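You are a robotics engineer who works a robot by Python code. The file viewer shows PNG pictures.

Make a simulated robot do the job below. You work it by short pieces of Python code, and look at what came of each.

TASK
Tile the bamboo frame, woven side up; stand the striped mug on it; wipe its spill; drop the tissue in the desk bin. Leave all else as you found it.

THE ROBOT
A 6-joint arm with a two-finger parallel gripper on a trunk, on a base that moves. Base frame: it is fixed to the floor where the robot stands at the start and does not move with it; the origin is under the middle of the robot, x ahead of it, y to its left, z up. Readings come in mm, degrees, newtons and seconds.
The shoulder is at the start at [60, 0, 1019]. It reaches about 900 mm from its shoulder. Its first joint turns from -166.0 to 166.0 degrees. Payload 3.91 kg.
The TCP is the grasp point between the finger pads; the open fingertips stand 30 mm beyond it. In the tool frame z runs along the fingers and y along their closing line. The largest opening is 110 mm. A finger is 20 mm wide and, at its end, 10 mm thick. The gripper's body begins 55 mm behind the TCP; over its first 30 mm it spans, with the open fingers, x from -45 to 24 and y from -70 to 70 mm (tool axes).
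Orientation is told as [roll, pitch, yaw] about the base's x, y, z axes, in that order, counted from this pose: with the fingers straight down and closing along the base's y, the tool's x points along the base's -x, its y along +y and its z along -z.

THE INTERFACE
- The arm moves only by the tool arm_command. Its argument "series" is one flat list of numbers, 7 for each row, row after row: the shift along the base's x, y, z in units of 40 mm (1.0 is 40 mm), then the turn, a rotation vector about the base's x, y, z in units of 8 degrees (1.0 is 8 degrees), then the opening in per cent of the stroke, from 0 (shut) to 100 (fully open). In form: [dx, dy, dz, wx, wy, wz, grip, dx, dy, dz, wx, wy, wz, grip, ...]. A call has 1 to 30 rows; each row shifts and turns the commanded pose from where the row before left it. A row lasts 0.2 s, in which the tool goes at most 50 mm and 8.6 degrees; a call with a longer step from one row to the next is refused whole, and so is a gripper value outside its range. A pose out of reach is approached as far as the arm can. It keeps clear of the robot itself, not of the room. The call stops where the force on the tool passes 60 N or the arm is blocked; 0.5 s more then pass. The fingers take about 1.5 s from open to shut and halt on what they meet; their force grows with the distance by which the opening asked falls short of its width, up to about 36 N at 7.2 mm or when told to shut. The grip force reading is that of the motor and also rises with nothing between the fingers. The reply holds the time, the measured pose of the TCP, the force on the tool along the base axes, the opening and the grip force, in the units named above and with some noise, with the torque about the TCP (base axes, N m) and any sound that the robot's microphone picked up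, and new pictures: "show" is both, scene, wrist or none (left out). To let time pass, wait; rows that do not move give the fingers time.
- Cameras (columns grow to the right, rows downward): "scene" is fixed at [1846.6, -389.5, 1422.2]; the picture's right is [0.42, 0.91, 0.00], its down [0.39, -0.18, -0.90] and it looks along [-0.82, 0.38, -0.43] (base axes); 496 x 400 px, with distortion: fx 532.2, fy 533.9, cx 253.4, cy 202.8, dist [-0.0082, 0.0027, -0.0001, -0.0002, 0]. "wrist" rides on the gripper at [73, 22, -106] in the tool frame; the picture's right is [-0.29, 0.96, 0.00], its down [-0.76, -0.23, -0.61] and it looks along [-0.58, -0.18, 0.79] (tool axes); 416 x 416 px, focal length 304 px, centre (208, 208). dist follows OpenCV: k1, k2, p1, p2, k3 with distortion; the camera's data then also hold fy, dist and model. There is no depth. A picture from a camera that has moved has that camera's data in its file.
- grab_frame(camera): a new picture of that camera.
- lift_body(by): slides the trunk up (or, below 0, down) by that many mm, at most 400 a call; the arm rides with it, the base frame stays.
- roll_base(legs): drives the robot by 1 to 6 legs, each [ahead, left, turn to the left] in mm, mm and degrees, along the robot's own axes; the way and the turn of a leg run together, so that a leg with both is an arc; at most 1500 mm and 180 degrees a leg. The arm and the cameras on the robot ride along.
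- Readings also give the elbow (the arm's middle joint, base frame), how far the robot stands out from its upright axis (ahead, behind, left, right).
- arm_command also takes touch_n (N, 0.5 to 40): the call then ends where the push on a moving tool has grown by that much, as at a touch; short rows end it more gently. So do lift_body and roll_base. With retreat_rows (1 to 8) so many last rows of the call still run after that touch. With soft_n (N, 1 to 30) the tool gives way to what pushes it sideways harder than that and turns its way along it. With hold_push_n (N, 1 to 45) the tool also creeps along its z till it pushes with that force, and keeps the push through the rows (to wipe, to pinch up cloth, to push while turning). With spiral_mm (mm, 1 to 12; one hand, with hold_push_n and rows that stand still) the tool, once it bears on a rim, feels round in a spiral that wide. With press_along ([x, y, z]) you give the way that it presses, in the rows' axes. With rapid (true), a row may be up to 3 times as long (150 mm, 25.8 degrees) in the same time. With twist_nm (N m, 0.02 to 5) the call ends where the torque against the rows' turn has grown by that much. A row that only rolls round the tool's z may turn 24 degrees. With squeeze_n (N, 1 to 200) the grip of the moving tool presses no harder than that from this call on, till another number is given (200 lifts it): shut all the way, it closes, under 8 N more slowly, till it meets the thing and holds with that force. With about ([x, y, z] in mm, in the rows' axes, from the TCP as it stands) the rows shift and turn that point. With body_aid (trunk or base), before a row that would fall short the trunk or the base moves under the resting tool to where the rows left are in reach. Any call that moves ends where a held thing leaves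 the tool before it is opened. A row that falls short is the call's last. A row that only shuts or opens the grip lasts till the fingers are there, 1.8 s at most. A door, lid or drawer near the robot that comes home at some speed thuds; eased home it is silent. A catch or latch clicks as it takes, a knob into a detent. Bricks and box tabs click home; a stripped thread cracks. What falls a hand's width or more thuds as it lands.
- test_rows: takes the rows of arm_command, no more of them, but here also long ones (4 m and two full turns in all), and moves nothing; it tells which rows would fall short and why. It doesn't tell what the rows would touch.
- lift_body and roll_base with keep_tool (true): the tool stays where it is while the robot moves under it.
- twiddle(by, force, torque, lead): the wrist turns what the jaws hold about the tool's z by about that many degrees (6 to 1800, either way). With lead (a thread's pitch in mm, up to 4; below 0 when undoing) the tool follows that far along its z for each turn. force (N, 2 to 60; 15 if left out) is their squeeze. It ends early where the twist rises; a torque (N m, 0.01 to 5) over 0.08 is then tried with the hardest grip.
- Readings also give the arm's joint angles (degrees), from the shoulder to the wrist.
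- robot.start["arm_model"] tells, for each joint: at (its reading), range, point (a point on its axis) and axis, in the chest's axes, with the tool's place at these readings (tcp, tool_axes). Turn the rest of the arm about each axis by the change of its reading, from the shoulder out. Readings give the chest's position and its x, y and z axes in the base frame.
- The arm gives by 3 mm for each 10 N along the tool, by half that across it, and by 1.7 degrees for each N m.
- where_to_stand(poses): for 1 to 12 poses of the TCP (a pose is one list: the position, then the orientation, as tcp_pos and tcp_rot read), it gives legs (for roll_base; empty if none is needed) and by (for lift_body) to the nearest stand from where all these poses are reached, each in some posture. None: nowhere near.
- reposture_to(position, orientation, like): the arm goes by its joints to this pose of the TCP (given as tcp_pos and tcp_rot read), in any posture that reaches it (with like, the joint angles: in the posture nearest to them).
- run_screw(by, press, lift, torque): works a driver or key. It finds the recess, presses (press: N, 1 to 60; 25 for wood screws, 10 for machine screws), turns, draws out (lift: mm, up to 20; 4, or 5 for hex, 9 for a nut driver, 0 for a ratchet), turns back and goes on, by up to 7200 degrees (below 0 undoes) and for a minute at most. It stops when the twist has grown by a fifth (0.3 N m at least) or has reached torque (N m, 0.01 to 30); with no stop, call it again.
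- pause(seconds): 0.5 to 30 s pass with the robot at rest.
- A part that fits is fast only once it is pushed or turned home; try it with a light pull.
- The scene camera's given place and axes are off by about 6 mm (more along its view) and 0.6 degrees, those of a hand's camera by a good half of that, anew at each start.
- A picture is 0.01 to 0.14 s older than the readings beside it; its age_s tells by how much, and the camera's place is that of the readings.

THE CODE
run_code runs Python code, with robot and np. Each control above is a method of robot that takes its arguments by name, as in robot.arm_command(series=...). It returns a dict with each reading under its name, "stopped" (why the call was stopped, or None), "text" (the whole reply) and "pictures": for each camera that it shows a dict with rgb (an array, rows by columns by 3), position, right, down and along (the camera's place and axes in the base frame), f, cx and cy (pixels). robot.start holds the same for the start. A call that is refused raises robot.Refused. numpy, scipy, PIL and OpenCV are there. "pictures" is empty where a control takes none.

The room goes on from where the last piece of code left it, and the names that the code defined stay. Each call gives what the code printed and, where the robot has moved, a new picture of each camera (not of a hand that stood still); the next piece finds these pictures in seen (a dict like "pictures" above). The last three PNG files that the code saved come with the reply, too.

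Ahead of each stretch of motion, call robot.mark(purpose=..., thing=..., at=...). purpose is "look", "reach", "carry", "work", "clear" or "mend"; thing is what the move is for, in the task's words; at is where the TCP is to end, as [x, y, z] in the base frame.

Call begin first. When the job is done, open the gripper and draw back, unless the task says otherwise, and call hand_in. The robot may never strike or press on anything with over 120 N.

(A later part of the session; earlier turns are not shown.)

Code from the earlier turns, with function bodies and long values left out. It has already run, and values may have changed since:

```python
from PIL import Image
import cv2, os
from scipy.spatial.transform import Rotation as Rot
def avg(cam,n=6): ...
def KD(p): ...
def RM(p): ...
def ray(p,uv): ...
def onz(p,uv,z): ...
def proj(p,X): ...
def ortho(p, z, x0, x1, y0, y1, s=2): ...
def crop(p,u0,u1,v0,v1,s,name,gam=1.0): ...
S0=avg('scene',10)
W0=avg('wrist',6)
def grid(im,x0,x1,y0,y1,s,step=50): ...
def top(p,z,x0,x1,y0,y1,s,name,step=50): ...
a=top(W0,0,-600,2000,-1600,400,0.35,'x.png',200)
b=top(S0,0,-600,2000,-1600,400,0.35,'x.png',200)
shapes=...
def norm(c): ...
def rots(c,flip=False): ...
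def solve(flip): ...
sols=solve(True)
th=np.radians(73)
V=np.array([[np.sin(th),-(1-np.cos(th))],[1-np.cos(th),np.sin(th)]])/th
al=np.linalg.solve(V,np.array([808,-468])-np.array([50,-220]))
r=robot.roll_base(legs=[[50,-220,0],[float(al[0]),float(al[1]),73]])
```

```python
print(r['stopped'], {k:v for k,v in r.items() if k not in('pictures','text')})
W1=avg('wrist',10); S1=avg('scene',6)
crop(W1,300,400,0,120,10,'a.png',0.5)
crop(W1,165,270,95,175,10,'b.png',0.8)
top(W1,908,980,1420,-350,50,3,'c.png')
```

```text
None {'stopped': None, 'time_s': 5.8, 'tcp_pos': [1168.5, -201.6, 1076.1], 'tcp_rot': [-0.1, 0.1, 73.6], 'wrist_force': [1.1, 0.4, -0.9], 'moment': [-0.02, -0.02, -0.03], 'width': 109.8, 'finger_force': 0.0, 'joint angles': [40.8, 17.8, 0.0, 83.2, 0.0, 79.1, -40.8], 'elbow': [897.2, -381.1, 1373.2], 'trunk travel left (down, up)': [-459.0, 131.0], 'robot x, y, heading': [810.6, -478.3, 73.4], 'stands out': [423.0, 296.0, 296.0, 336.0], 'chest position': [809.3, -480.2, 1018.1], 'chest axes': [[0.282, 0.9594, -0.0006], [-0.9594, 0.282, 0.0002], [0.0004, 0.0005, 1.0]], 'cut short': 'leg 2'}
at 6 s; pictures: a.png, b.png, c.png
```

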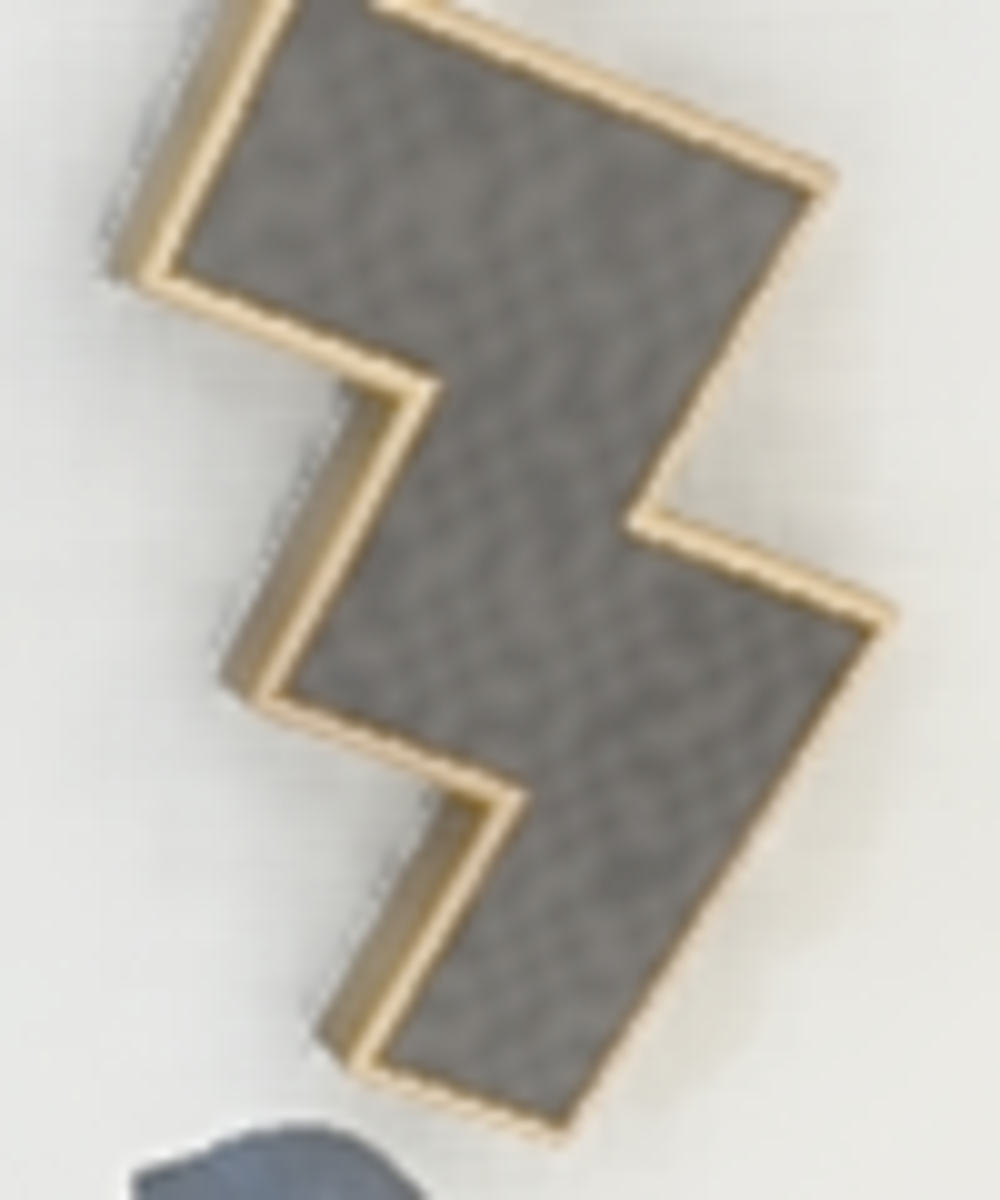

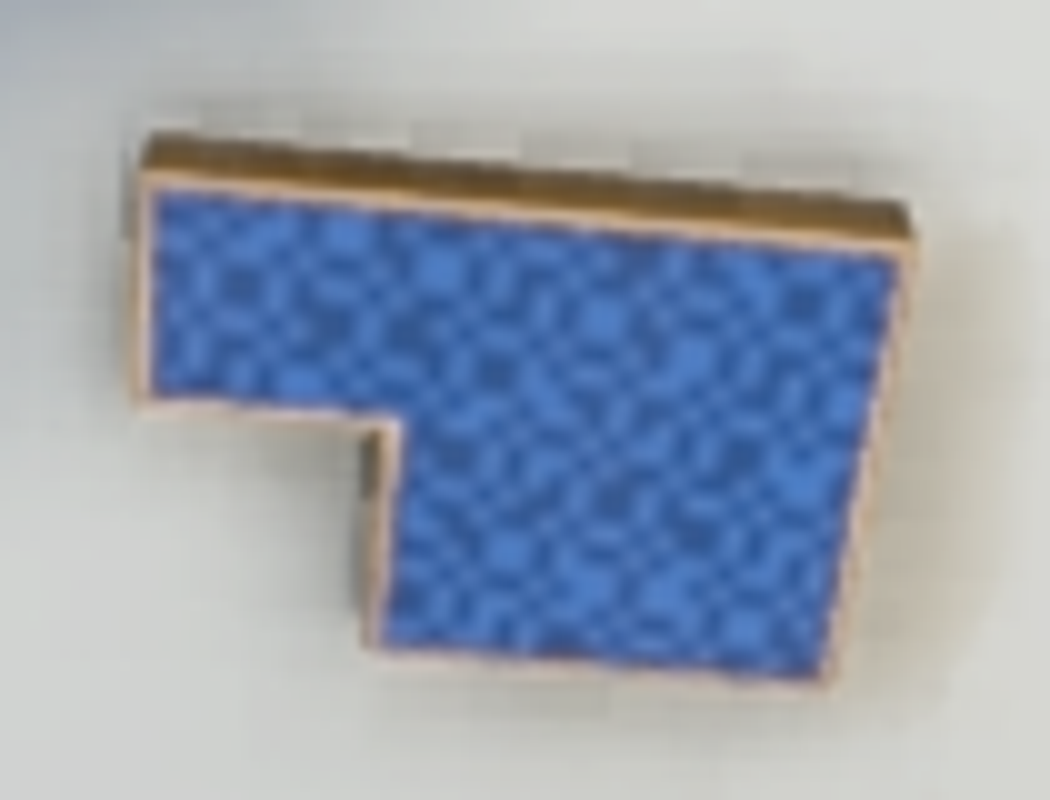

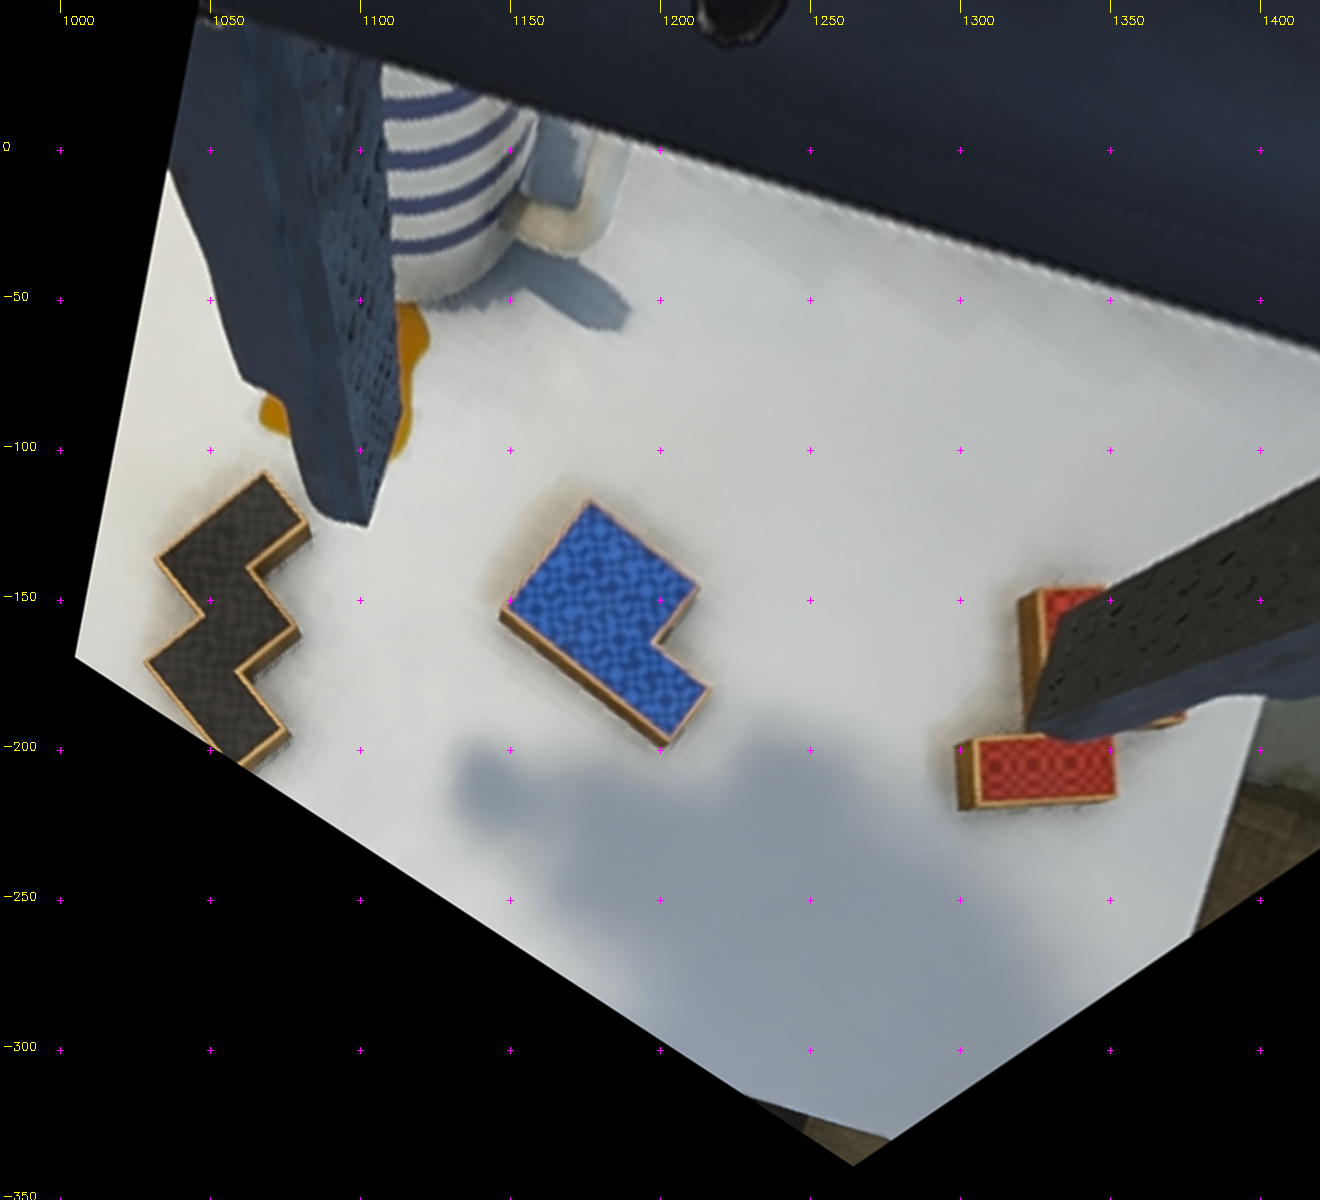

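```python
from scipy.optimize import least_squares
from scipy.ndimage import map_coordinates, gaussian_filter1d
POLY={'L':[(0,0),(2,0),(2,1),(1,1),(1,4),(0,4)],
'U':[(0,0),(3,0),(3,2),(2,2),(2,1),(1,1),(1,2),(0,2)],
'W':[(0,0),(2,0),(2,1),(3,1),(3,3),(2,3),(2,2),(1,2),(1,1),(0,1)],
'P':[(0,0),(3,0),(3,1),(2,1),(2,2),(0,2)],
'F':[(0,0),(2,0),(2,1),(3,1),(3,2),(2,2),(2,3),(1,3),(1,1),(0,1)]}
def R2(a):
    a=np.radians(a); return np.array([[np.cos(a),-np.sin(a)],[np.sin(a),np.cos(a)]])
def lpoly(n,c,d):
    P=np.array(POLY[n],float)*c
    e=np.roll(P,-1,0)-P; e/=np.linalg.norm(e,axis=1)[:,None]
    nn=np.c_[-e[:,1],e[:,0]]
    return P+d*(nn+np.roll(nn,1,0))
def wpoly(n,pose,c,d,z):
    P=lpoly(n,c,d)@R2(pose[2]).T+np.array(pose[:2]); return np.c_[P,np.full(len(P),z)]
rs=[robot.grab_frame(camera='wrist') for _ in range(8)]
print(rs[0]['text'])
print(np.array([q['pictures']['wrist']['position'] for q in rs]))
print(np.array([q['pictures']['wrist']['along'] for q in rs]))
top(W1,908,1135,1230,-210,-105,10,'a.png',10)
top(W1,908,1015,1100,-210,-100,10,'b.png',10)
def tri(ps,uvs):
    A=np.zeros((3,3)); b=np.zeros(3)
    for p,uv in zip(ps,uvs):
        d=ray(p,uv)[0]; d/=np.linalg.norm(d); M=np.eye(3)-np.outer(d,d); A+=M; b+=M@p['position']
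    X=np.linalg.solve(A,b); return X.round(1),[ (proj(p,X)[0]-uv).round(1).tolist() for p,uv in zip(ps,uvs)]
f=lambda u,v:(150+u/9-.5,185+v/9-.5); g=lambda u,v:(165+u/10-.5,95+v/10-.5)
print(tri([S0,W1],[f(505,950),g(918,245)]),tri([S0,W1],[f(745,988),g(835,692)]),tri([S0,W1],[f(372,1178),g(138,172)]),tri([S0,W1],[f(502,1192),g(132,408)]))
print(tri([S0,W1],[f(374,1220),g(148,130)]))
```

```text
taken
[[1126.7 -265.4 1182.7]
 [1126.7 -265.4 1182.7]
 [1126.7 -265.4 1182.7]
 [1126.7 -265.4 1182.7]
 [1126.7 -265.4 1182.7]
 [1126.7 -265.4 1182.7]
 [1126.7 -265.4 1182.7]
 [1126.7 -265.4 1182.7]]
[[ 0.332   0.5074 -0.7952]
 [ 0.332   0.5074 -0.7952]
 [ 0.332   0.5074 -0.7952]
 [ 0.332   0.5074 -0.7952]
 [ 0.332   0.5074 -0.7952]
 [ 0.332   0.5074 -0.7952]
 [ 0.332   0.5074 -0.7952]
 [ 0.332   0.5074 -0.7952]]
(array([1146.4, -155.9,  915.6]), [[0.1, -0.1], [-0.1, -0.3]]) (array([1174.7, -119.8,  915. ]), [[0.3, -0.2], [-0.3, -0.5]]) (array([1201.2, -199.9,  916. ]), [[0.2, -0.1], [-0.1, -0.3]]) (array([1214.9, -181.8,  916.5]), [[-0.2, 0.1], [0.2, 0.3]])
(array([1200.8, -200.1,  906.8]), [[0.0, 0.0], [-0.0, -0.1]])
at 6 s; pictures: a.png, b.png
```

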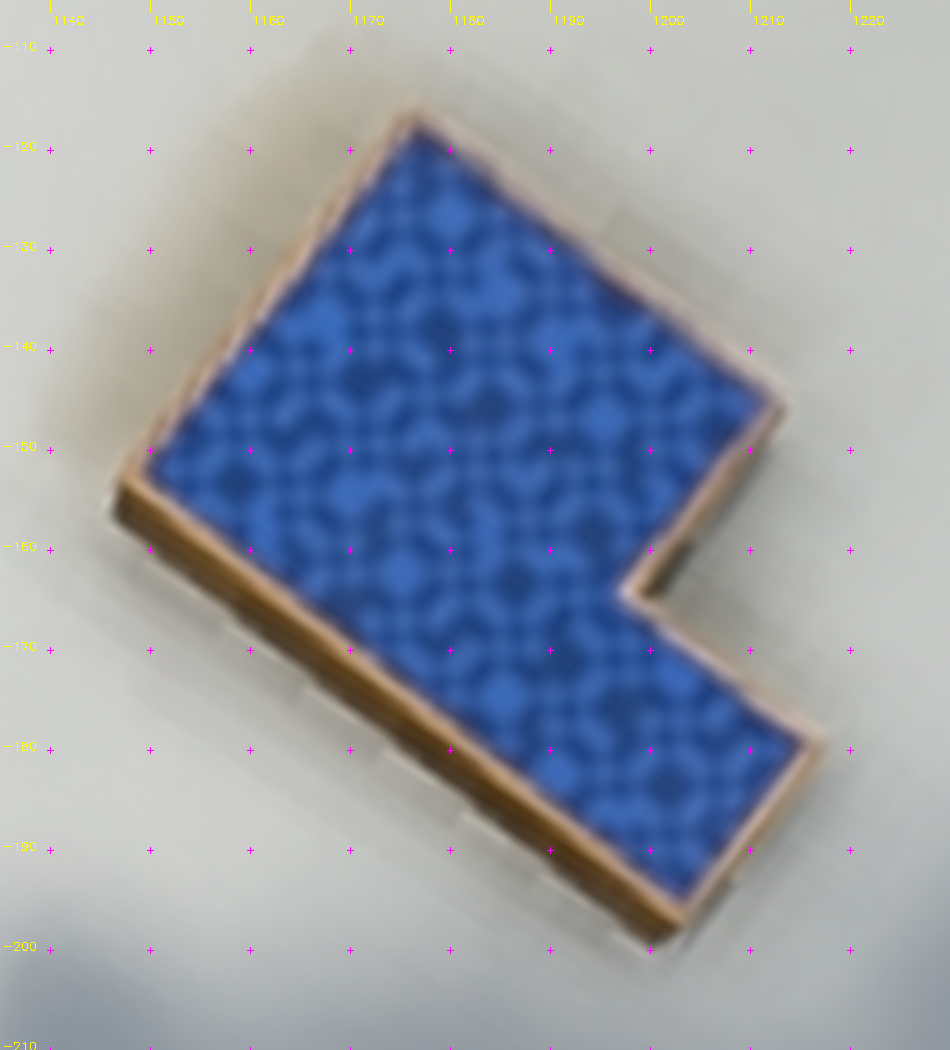

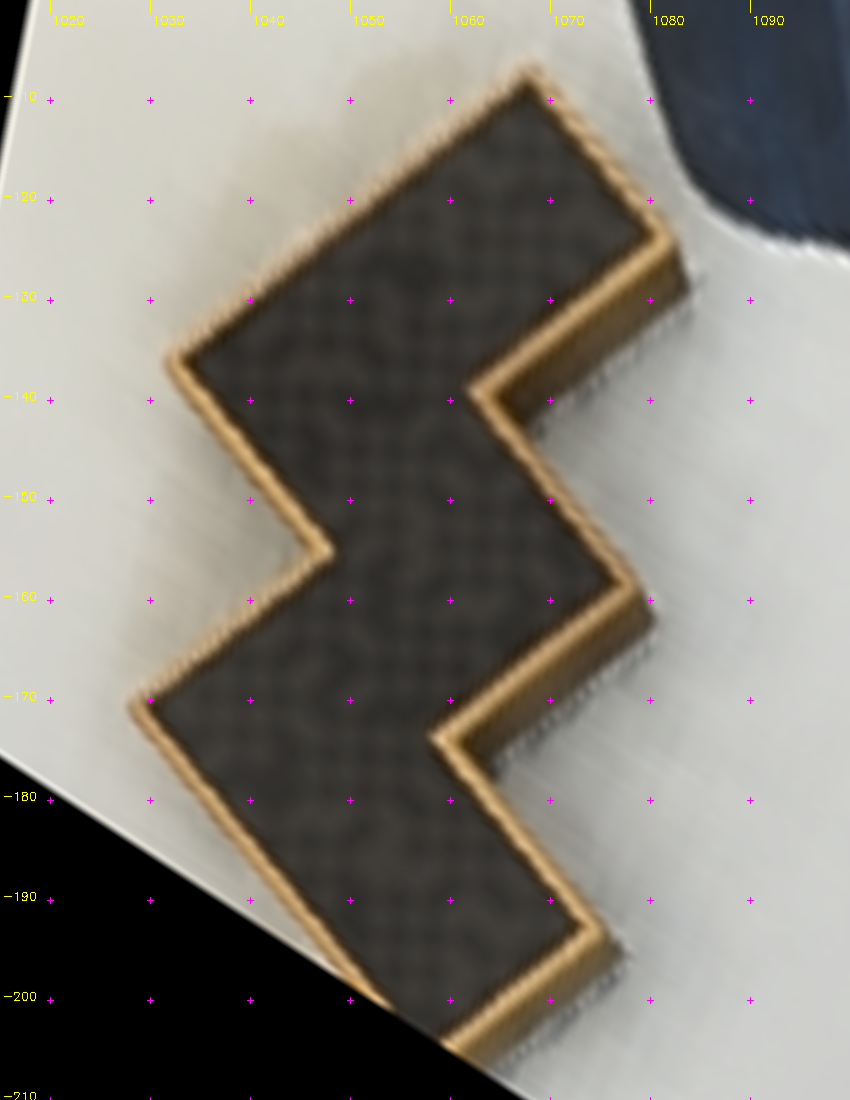

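```python
R0=np.diag([-1.,1,-1])
def Rt(rpy): return Rot.from_euler('xyz',rpy,degrees=True).as_matrix()@R0
def rpy(R): return Rot.from_matrix(R@R0).as_euler('xyz',degrees=True)
for rr,p in [(robot.start,robot.start['pictures']['wrist']),(robot.start,W0),(r,W1),(r,seen['wrist'])]:
    R=Rt(rr['tcp_rot']); print((R.T@(p['position']-np.array(rr['tcp_pos']))).round(2),(RM(p)@R).round(4).tolist())
R=Rt(r['tcp_rot']); HEp=R.T@(W1['position']-np.array(r['tcp_pos'])); HER=RM(W1)@R
pt=dict(W1); pt.update(position=HEp,right=HER[0],down=HER[1],along=HER[2])
def draw(p,polys,s=3,name='a.png',box=None,gam=1.0):
    a=((p['rgb']/255.)**gam*255).astype(np.uint8)
    im=cv2.resize(a,None,fx=s,fy=s,interpolation=cv2.INTER_CUBIC)
    cols=[(255,0,255),(0,255,255),(255,255,0),(0,255,0),(255,128,0)]
    for i,P in enumerate(polys):
        uv=(proj(p,P)+.5)*s-.5
        cv2.polylines(im,[np.round(np.clip(uv,-1e5,1e5)*16).astype(np.int32)],True,cols[i%5],1,cv2.LINE_AA,4)
    if box: im=im[box[2]*s:box[3]*s,box[0]*s:box[1]*s]
    Image.fromarray(im).save(name)
draw(pt,[[(-10,y,30),(10,y,30),(10,y,-20),(-10,y,-20)] for y in(-55,55)]+[[(-10,y*55,30),(10,y*55,30),(10,y*65,30),(-10,y*65,30)] for y in(-1,1)],4,'a.png',(0,416,80,320),0.6)
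crop(S1,90,230,90,260,7,'b.png',0.7)
```

```text
[  71.12   23.68 -105.48] [[-0.2902, 0.957, 0.0017], [-0.7612, -0.2298, -0.6065], [-0.58, -0.1773, 0.795]]
[  71.12   23.68 -105.48] [[-0.2902, 0.957, 0.0017], [-0.7612, -0.2298, -0.6065], [-0.58, -0.1773, 0.795]]
[  73.19   21.9  -106.51] [[-0.2888, 0.9574, -0.0021], [-0.7602, -0.2307, -0.6073], [-0.5819, -0.1738, 0.7945]]
[  73.19   21.9  -106.51] [[-0.2888, 0.9574, -0.0021], [-0.7602, -0.2307, -0.6073], [-0.5819, -0.1738, 0.7945]]
at 6 s; pictures: a.png, b.png
```

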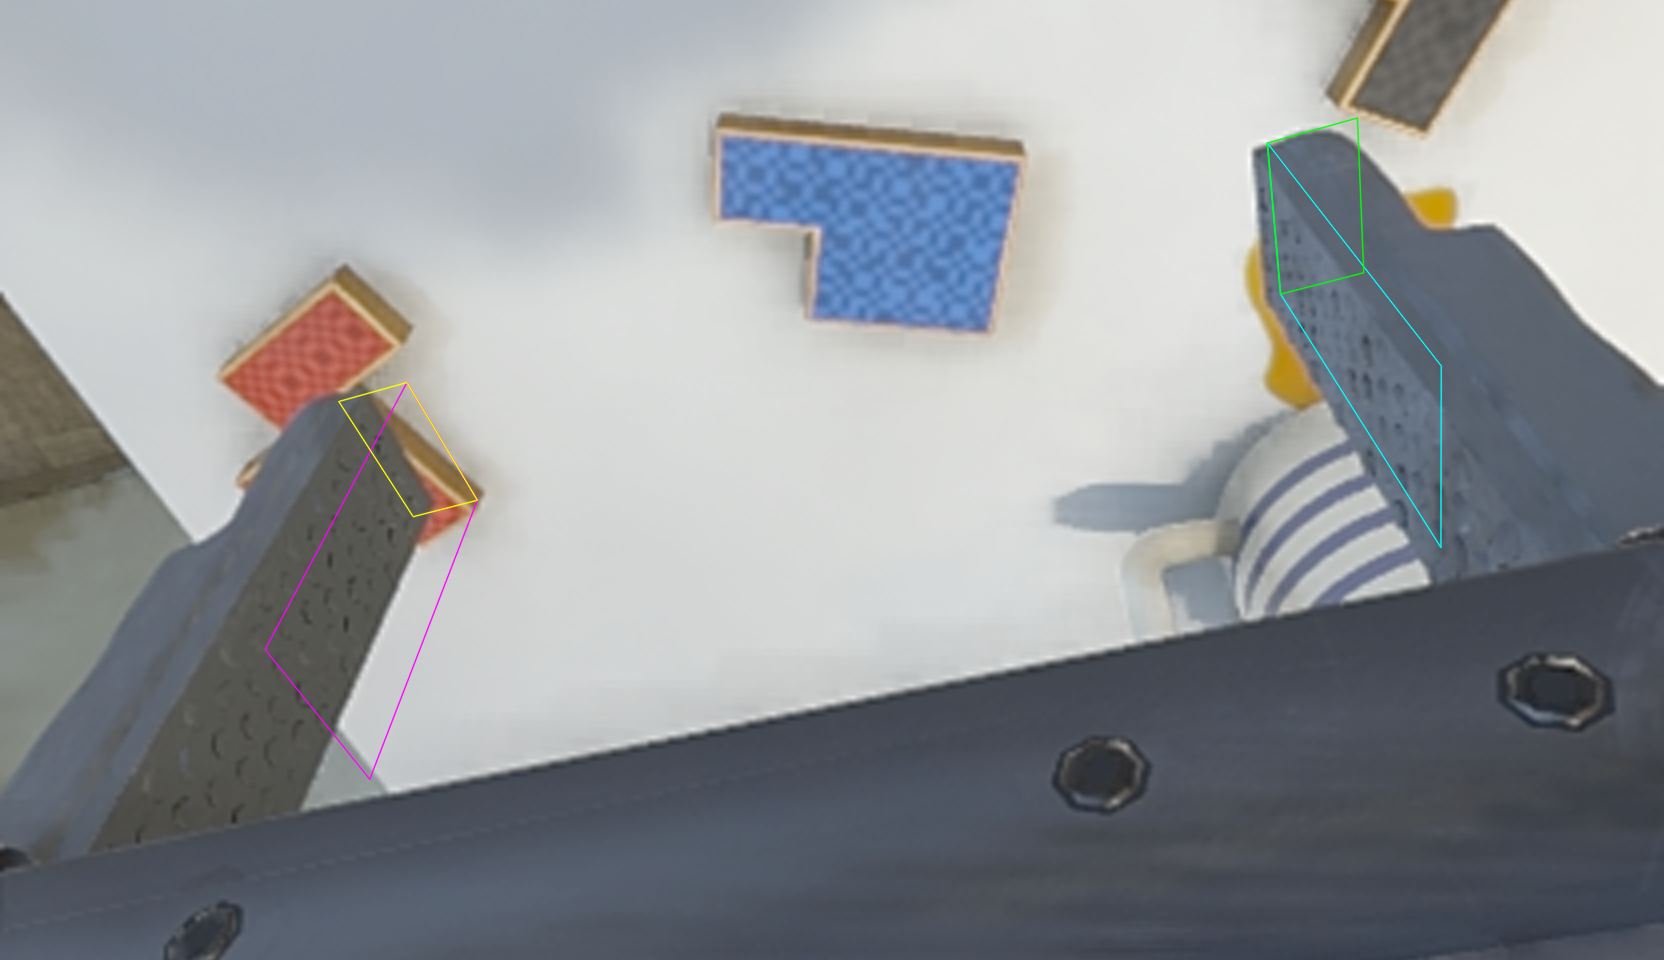

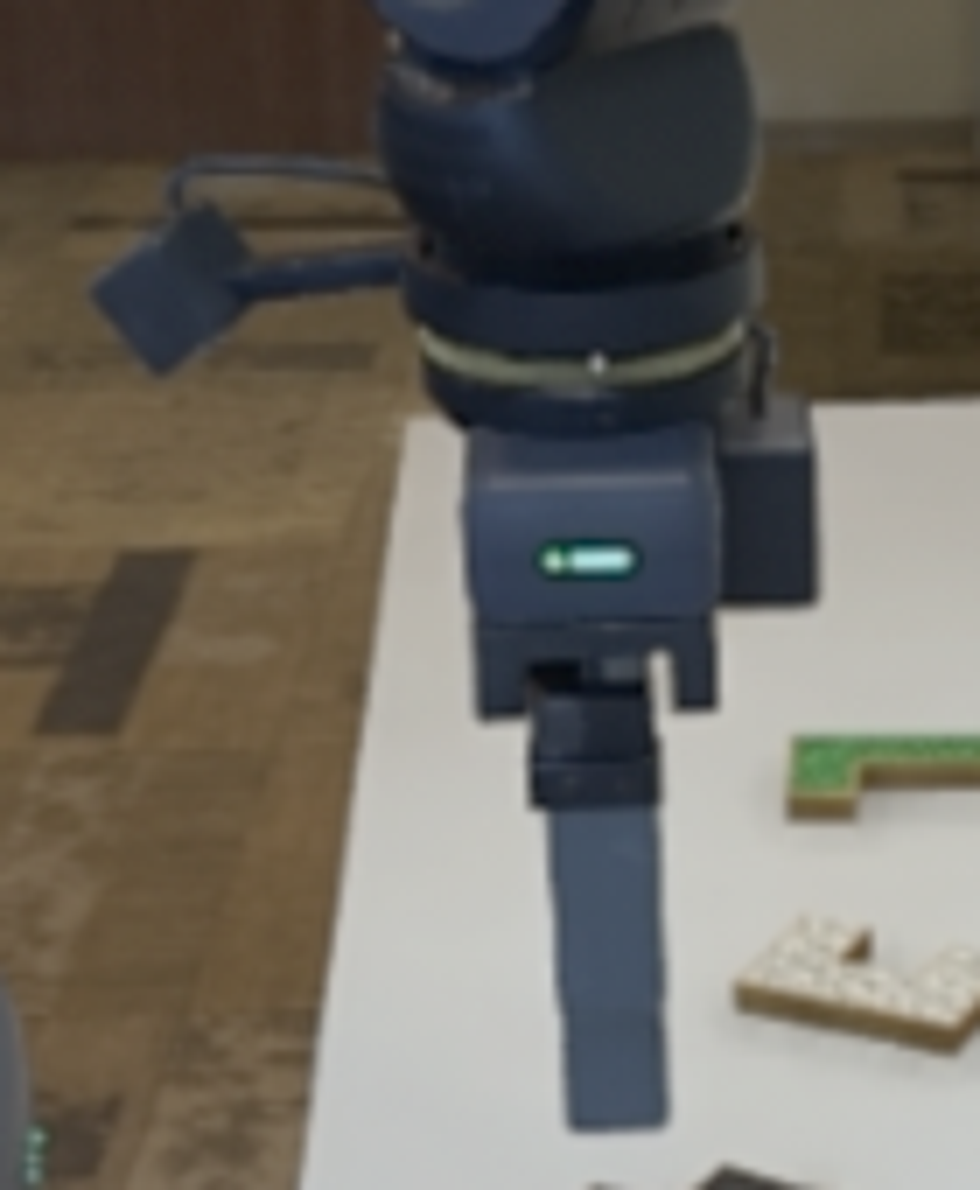

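```python
from scipy.spatial.transform import Slerp
ST={'p':np.array([1168.5,-201.8,1076.3]),'R':Rt([0,0,73.6]),'g':100.,'r':r}
LOG=[]
def plan(wps,v=36.,w=7.0,blend=0.3,minrows=2,acc=3):
    # wps: list of (pos, R or rpy, grip); smooth path through rounded corners
    P=[ST['p']]; Rs=[ST['R']]; G=[ST['g']]
    for p,o,g in wps:
        P.append(P[-1] if p is None else np.array(p,float))
        Rs.append(Rs[-1] if o is None else (np.array(o) if np.ndim(o)==2 else Rt(o)))
        G.append(G[-1] if g is None else g)
    P=np.array(P); RR=Rot.from_matrix(np.array(Rs))
    dt=[max(np.linalg.norm(P[i+1]-P[i])/v,np.degrees((RR[i+1]*RR[i].inv()).magnitude())/w,1e-3) for i in range(len(P)-1)]
    T=np.r_[0,np.cumsum(dt)]
    n0=max(1,int(np.ceil(T[-1])),minrows-acc+1)
    sp=np.convolve(np.ones(n0),np.ones(acc)/acc); t=np.minimum(np.cumsum(sp)/n0*T[-1],T[-1])
    def pos(tt):
        q=np.array([np.interp(tt,T,P[:,k]) for k in range(3)])
        for i in range(1,len(P)-1):
            h=blend*min(dt[i-1],dt[i])*1.5
            if abs(tt-T[i])<h:
                dv=(P[i+1]-P[i])/dt[i]-(P[i]-P[i-1])/dt[i-1]
                q=q+dv*(h-abs(tt-T[i]))**2/(4*h)
        return q
    sl=Slerp(T,RR); rows=[]; pp=P[0]; pr=RR[0]
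    for tt in t:
        q=pos(tt); qr=sl(tt)
        rows.append(list((q-pp)/40)+list(np.degrees((qr*pr.inv()).as_rotvec())/8)+[float(np.clip(np.interp(tt,T,G),0,100))]); pp=q; pr=qr
    return rows,P[-1],Rs[-1],G[-1]
def brief(r):
    print({k:r[k] for k in r if k not in('pictures','text','elbow','trunk travel left (down, up)','robot x, y, heading','stands out','chest axes')})
def run(rows,pe,Re,ge,**kw):
    for i in range(0,len(rows),30):
        r=robot.arm_command(series=[float(x) for row in rows[i:i+30] for x in row],**kw)
        if r['stopped']: break
    if r['stopped'] or 'hold_push_n' in kw or 'soft_n' in kw:
        ST.update(p=np.array(r['tcp_pos']),R=Rt(r['tcp_rot']),g=ge)
    else: ST.update(p=np.array(pe),R=Re,g=ge)
    ST['r']=r; LOG.append((ST['p'].copy(),r)); brief(r); print('   cmd',ST['p'].round(2),rpy(ST['R']).round(2))
    return r
def go(wps,v=36.,w=7.0,blend=0.3,minrows=2,acc=3,still=0,**kw):
    rows,pe,Re,ge=plan(wps,v,w,blend,minrows,acc)
    rows+=[[0]*6+[ge]]*still
    return run(rows,pe,Re,ge,**kw)
def test(wps,**kw):
    rows=plan(wps,**kw)[0]; print(len(rows),robot.test_rows(series=[float(x) for row in rows[:30] for x in row])['text'])
def grip(g,n=1,**kw): return run([[0]*6+[g]]*n,ST['p'],ST['R'],g,**kw)
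VIEWS={}
def view(name,n=6):
    p=avg('wrist',n); p['r']=ST['r']; p['cmd']=(ST['p'].copy(),ST['R'].copy()); VIEWS[name]=p; return p
W1['r']=r; W1['cmd']=(ST['p'].copy(),ST['R'].copy()); VIEWS['w1']=W1
wp=[([1332.5,-184,990],[0,0,2],86)]
test(wp)
robot.mark(purpose='reach',thing='red tile',at=[1332,-184,938])
go(wp)
p=view('f1'); top(p,915,1260,1400,-250,-110,7,'a.png',10)
```

```text
13 every row is in reach
{'stopped': None, 'time_s': 9.5, 'tcp_pos': [1330.8, -183.9, 991.9], 'tcp_rot': [0.1, 0.0, 2.1], 'wrist_force': [0.0, 0.2, 0.3], 'moment': [-0.05, 0.0, -0.05], 'width': 94.0, 'finger_force': 0.0, 'joint angles': [48.4, 44.8, 0.0, 57.4, 0.1, 77.6, 23.2], "joints allow a turn about the tool's z of": [150.0, -190.0], 'chest position': [809.3, -480.4, 1018.1]}
   cmd [1332.5 -184.   990. ] [0. 0. 2.]
at 10 s; pictures: scene, wrist, a.png
```

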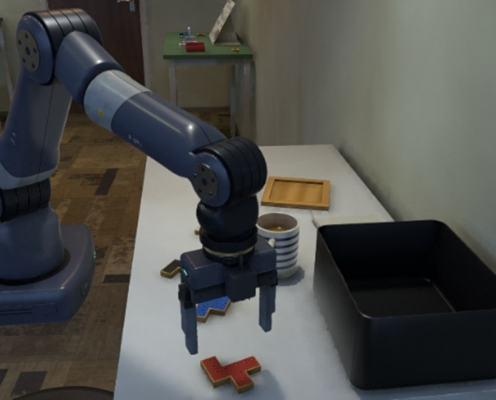

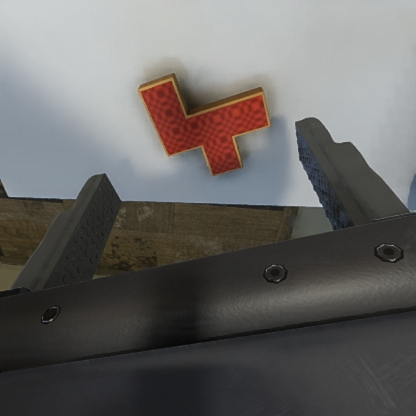

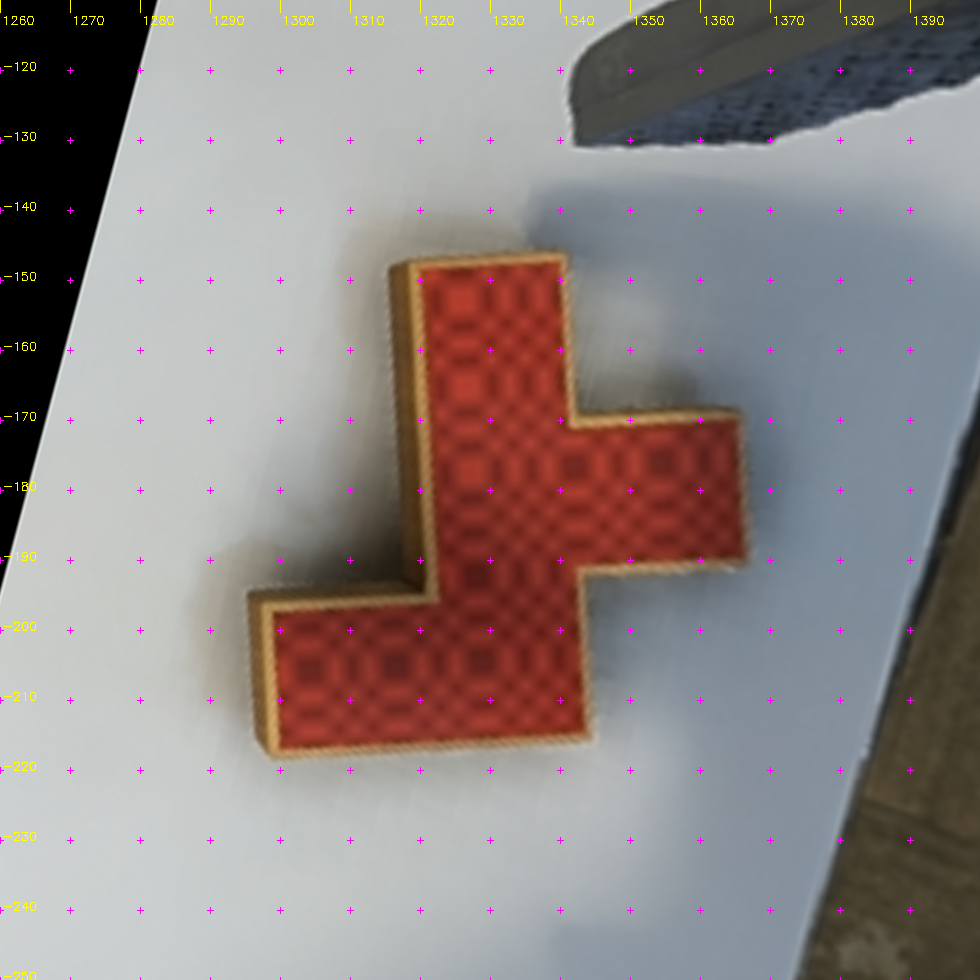

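```python
def tiles_img(items,s=10,gam=0.6,name='a.png',cols=2):
    ims=[]
    for p,u0,v0,w,h in items:
        a=((p['rgb'][v0:v0+h,u0:u0+w]/255.)**gam*255).astype(np.uint8)
        im=cv2.resize(a,None,fx=s,fy=s,interpolation=cv2.INTER_CUBIC)
        for u in range(u0,u0+w):
            if u%10==0: x=int((u-u0+.5)*s); cv2.line(im,(x,0),(x,8),(255,0,255),1); cv2.putText(im,str(u),(x-10,20),0,0.4,(255,0,255),1)
        for v in range(v0,v0+h):
            if v%10==0: y=int((v-v0+.5)*s); cv2.line(im,(0,y),(8,y),(255,0,255),1); cv2.putText(im,str(v),(10,y+4),0,0.4,(255,0,255),1)
        ims.append(im)
    Image.fromarray(np.vstack([np.hstack(ims[i:i+cols]) for i in range(0,len(ims),cols)])).save(name)
F1=VIEWS['f1']
tiles_img([(W1,70,165,60,60),(W1,290,105,60,60),(F1,70,165,60,60),(F1,290,105,60,60)])
for p in VIEWS.values():
    rr=p['r']; R=Rt(rr['tcp_rot']); print((R.T@(p['position']-np.array(rr['tcp_pos']))).round(2),(RM(p)@R).round(4).tolist())
print(seen['wrist']['position'],F1['position'])
```

```text
[  73.19   21.9  -106.51] [[-0.2888, 0.9574, -0.0021], [-0.7602, -0.2307, -0.6073], [-0.5819, -0.1738, 0.7945]]
[  72.55   21.96 -106.56] [[-0.2919, 0.9564, -0.0003], [-0.7579, -0.2316, -0.6099], [-0.5834, -0.1778, 0.7925]]
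[1257.5 -164.8 1098.5] [1257.5 -164.8 1098.5]
at 10 s; pictures: a.png
```

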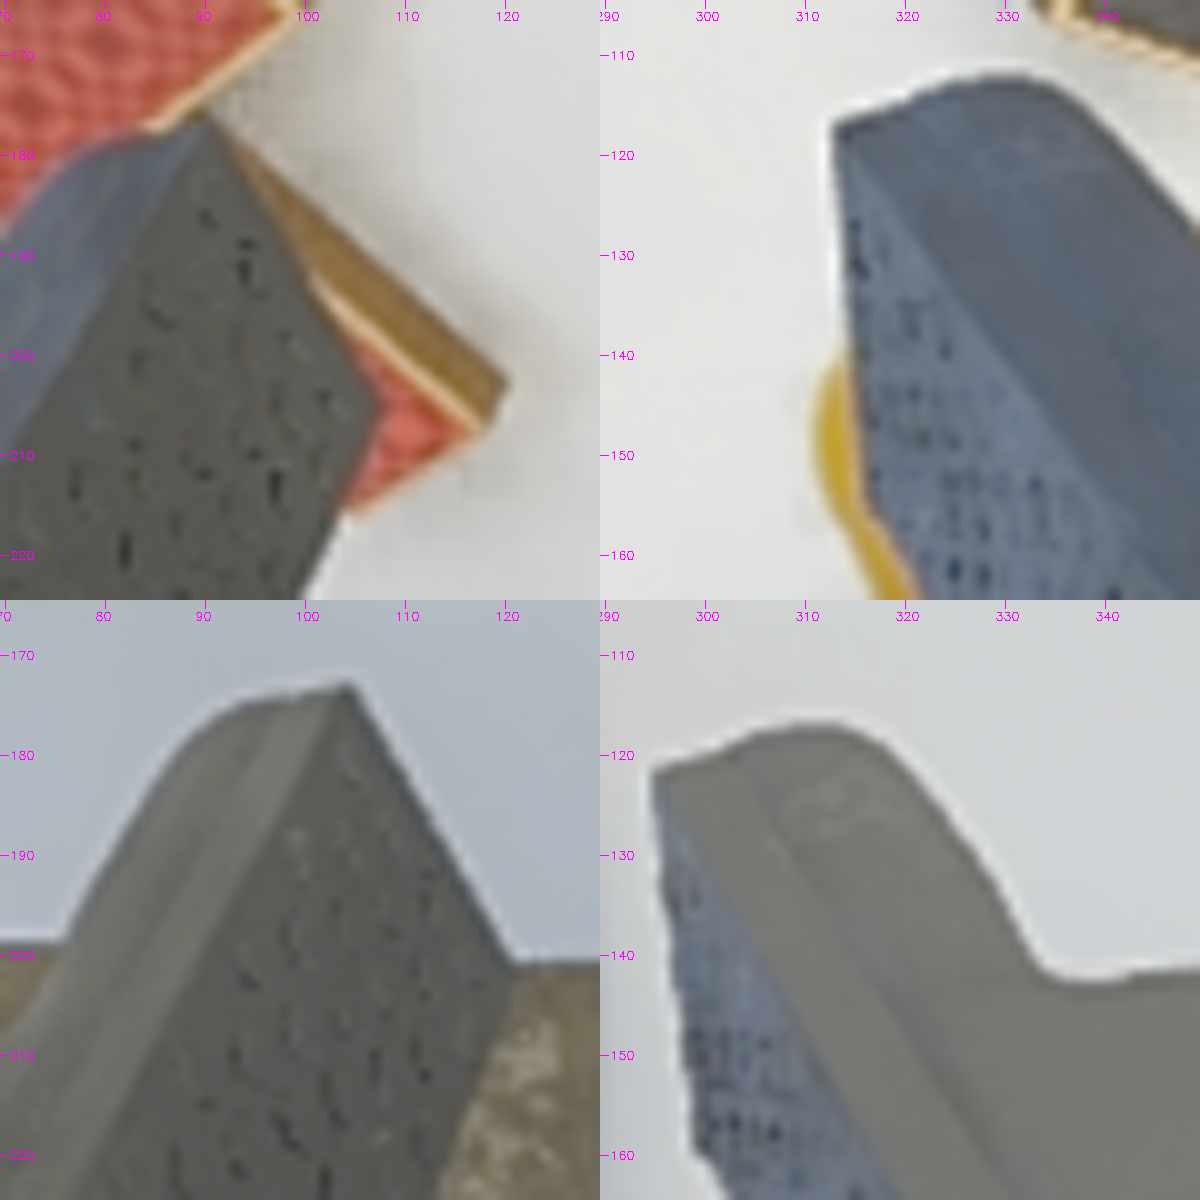

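```python
HEp0=np.array([72.7,22.1,-106.2])
HER0=Rot.from_matrix(np.array([[-0.2903,0.957,0],[-0.7598,-0.2306,-0.6079],[-0.5818,-0.1765,0.794]])).as_matrix()
PAR={'he':np.zeros(6),'fing':np.array([10.,0.,30.]),'c':np.array([24.]),'din':np.array([2.2]),'zt':np.array([915.]),
 'F':np.array([1297.6,-219.5,3.0]),'P':np.array([1145.,-155.7,-38.7]),'W':np.array([1069.3,-109.3,-141.])}
PRI={'he':(np.zeros(6),np.array([3,3,3,.35,.35,.35])),'fing':(np.array([10.,0,30]),np.array([.3,.3,.5])),'c':(np.array([24.]),np.array([1.5])),'zt':(np.array([915.]),np.array([6.]))}
def rv(a): return Rot.from_rotvec(np.radians(a)).as_matrix()
def toolprior(p):
    if 'tp' not in p:
        Rc=Rot.from_matrix(RM(p).T@HER0); R1=Rot.from_matrix(Rt(p['r']['tcp_rot']))
        R=Rot.concatenate([Rc,R1]).mean().as_matrix()
        p['tp']=(0.5*(p['position']-Rc.as_matrix()@HEp0)+0.5*np.array(p['r']['tcp_pos']),R)
    return p['tp']
def tool(vn,P=None):
    P=P or PAR; t,R=toolprior(VIEWS[vn]); d=P.get('v_'+vn,np.zeros(6)); return t+d[:3],rv(d[3:])@R
def camT(t,R,P=None,rgb=None):
    P=P or PAR; M=HER0@rv(P['he'][3:]).T@R.T
    return dict(position=t+R@(HEp0+P['he'][:3]),right=M[0],down=M[1],along=M[2],f=304.3,cx=207.5,cy=207.5,rgb=rgb)
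def cam(vn,P=None): return camT(*tool(vn,P),P,VIEWS[vn]['rgb'])
def occl(vn,w=None,dil=2):
    w=VIEWS[vn]['r']['width'] if w is None else w
    m=np.zeros((416,416),np.uint8); ct=camT(np.zeros(3),np.eye(3))
    cv2.fillPoly(m,[np.array([[0,290],[416,208],[416,416],[0,416]],np.int32)],1)
    for s in(-1,1):
        for (z0,z1,t0,t1,a0,a1) in [(30,10,10,11,10,10.5),(12,-45,16,20,10.5,12)]:
            X=[(x*a,s*(w/2+y*t),z) for x in(-1,1) for y in(0,1) for z,t,a in((z0,t0,a0),(z1,t1,a1))]
            cv2.fillConvexPoly(m,cv2.convexHull(proj(ct,X).round().astype(np.int32)),1)
    return cv2.dilate(m,np.ones((2*dil+1,2*dil+1),np.uint8))
BAM=np.array([200,160,105.])
COL={'F':np.array([140,45,35.]),'P':np.array([45,85,160.]),'W':np.array([55,52,48.]),'L':np.array([60,125,60.]),'U':np.array([215,210,195.])}
def feat_for(n):
    if n=='F': return lambda a:a[...,1]
    if n in'PWL': return lambda a:a[...,0]
    if n=='U': return lambda a:-a[...,2]+0.6*a[...,0]
OBS={}
def edges(key,vn,fn,feat,sel=None,rng=3.0,step=1.5,end=1.5,thr=6,mask=None,sign=1,maxn=40):
    # fn(P)-> closed ccw polygon Nx3; edge where feat rises outward (sign 0: either way)
    c=cam(vn); X=fn(PAR); m=occl(vn) if mask is None else mask; I=feat(c['rgb'].astype(float)); out=[]
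    ts=np.arange(-rng-1,rng+1.01,0.1)
    for i in (range(len(X)) if sel is None else sel):
        a,b=X[i],X[(i+1)%len(X)]; L=np.linalg.norm(b-a); e=(b-a)/L; no=np.array([e[1],-e[0],0])
        for s in np.linspace(end,L-end,min(maxn,max(2,int(L/step)))):
            q=a+e*s; u0,u1,u2=proj(c,[q,q+e,q+no])
            if not(4<u0[0]<411 and 4<u0[1]<411) or m[int(round(u0[1])),int(round(u0[0]))]: continue
            te=(u1-u0)/np.linalg.norm(u1-u0); nn=np.array([te[1],-te[0]]); nn*=np.sign(nn@(u2-u0))
            pr=np.mean([map_coordinates(I,[u0[1]+k*te[1]+ts*nn[1],u0[0]+k*te[0]+ts*nn[0]],order=1,mode='nearest') for k in(-1,0,1)],0)
            gr=gaussian_filter1d(pr,5,order=1,mode='nearest')*10; gr=np.abs(gr) if sign==0 else gr*sign
            j=10+np.argmax(gr[10:-10])
            if gr[j]<thr or j==10 or j==len(ts)-11: continue
            out.append((i,*(u0+ts[j]*nn)))
    if out: OBS[key]=(vn,fn,np.array(out))
    else: OBS.pop(key,None)
    return len(out)
def eres(o,P):
    vn,fn,E=o; uv=proj(cam(vn,P),fn(P)); i=E[:,0].astype(int); a=uv[i]; b=uv[(i+1)%len(uv)]
    t=(b-a)/np.linalg.norm(b-a,axis=1)[:,None]; d=E[:,1:]-a
    return t[:,0]*d[:,1]-t[:,1]*d[:,0]
FOBS=[(110,-1,1,90.0,176.3),(110,-1,-1,107.7,205.0),(110,1,1,312.7,117.0),(110,1,-1,316.0,155.3),
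      (94.3,-1,1,104.5,172.6),(94.3,-1,-1,121.3,201.5),(94.3,1,1,294.6,121.8),(94.3,1,-1,299.0,159.3)]
def fres(P):
    ct=camT(np.zeros(3),np.eye(3),P); a,b,z=P['fing']; O=np.array(FOBS)
    return (proj(ct,np.c_[O[:,2]*a,O[:,1]*(O[:,0]/2+b),np.full(len(O),z)])-O[:,3:]).ravel()
EXTRA={}
VS=np.array([.6,.6,.6,.08,.08,.08])
def ba(free=None,keys=None,show=True):
    keys=list(OBS) if keys is None else [k for k in keys if k in OBS]
    for k in keys:
        vn='v_'+OBS[k][0]
        if vn not in PAR: PAR[vn]=np.zeros(6); PRI[vn]=(np.zeros(6),VS)
    free=list(PAR) if free is None else free
    ix=np.cumsum([0]+[len(PAR[k]) for k in free])
    def un(x):
        P=dict(PAR); P.update({k:x[ix[i]:ix[i+1]] for i,k in enumerate(free)}); return P
    def res(x):
        P=un(x); o=[fres(P)/0.5]
        for k in keys:
            e=eres(OBS[k],P); e=np.sign(e)*np.sqrt(np.log1p((e/0.4)**2))*0.4; o.append(e/0.5)
        o+=[(P[k]-PRI[k][0])/PRI[k][1] for k in free if k in PRI]
        o+=[np.atleast_1d(f(P)) for f in EXTRA.values()]
        return np.concatenate(o)
    s=least_squares(res,np.concatenate([PAR[k] for k in free]),max_nfev=25,x_scale='jac',xtol=1e-9,ftol=1e-6)
    PAR.update(un(s.x)); sd=np.sqrt(np.abs(np.diag(np.linalg.pinv(s.jac.T@s.jac))))
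    if show:
        for i,k in enumerate(free):
            if show is True or k in show: print(k,PAR[k].round(2),'+-',sd[ix[i]:ix[i+1]].round(2))
        print({k:(len(OBS[k][2]),round(float(np.median(np.abs(eres(OBS[k],PAR)))),2)) for k in keys[-14:]},'fing',np.abs(fres(PAR)).max().round(2))
def tfn(n): return lambda P:wpoly(n,P[n],P['c'][0],P['din'][0],P['zt'][0])
ba(['he','fing'],[])
print(fres(PAR).round(1))
for vn in['w1','f1']:
    draw(cam(vn),[tfn(n)(PAR) for n in 'FPW'],3,vn+'.png',(0,416,0,260))
```

```text
he [-1.87  2.95  4.67  0.28 -0.01 -0.69] +- [0.85 0.9  0.98 0.28 0.32 0.16]
fing [ 9.67  0.11 29.87] +- [0.11 0.28 0.49]
{} fing 0.65
[ 0.2 -0.3  0.4  0.4 -0.1  0.2 -0.3 -0.4 -0.3 -0.3  0.   0.7  0.1  0.1
  0.1 -0.4]
at 10 s; pictures: w1.png, f1.png
```

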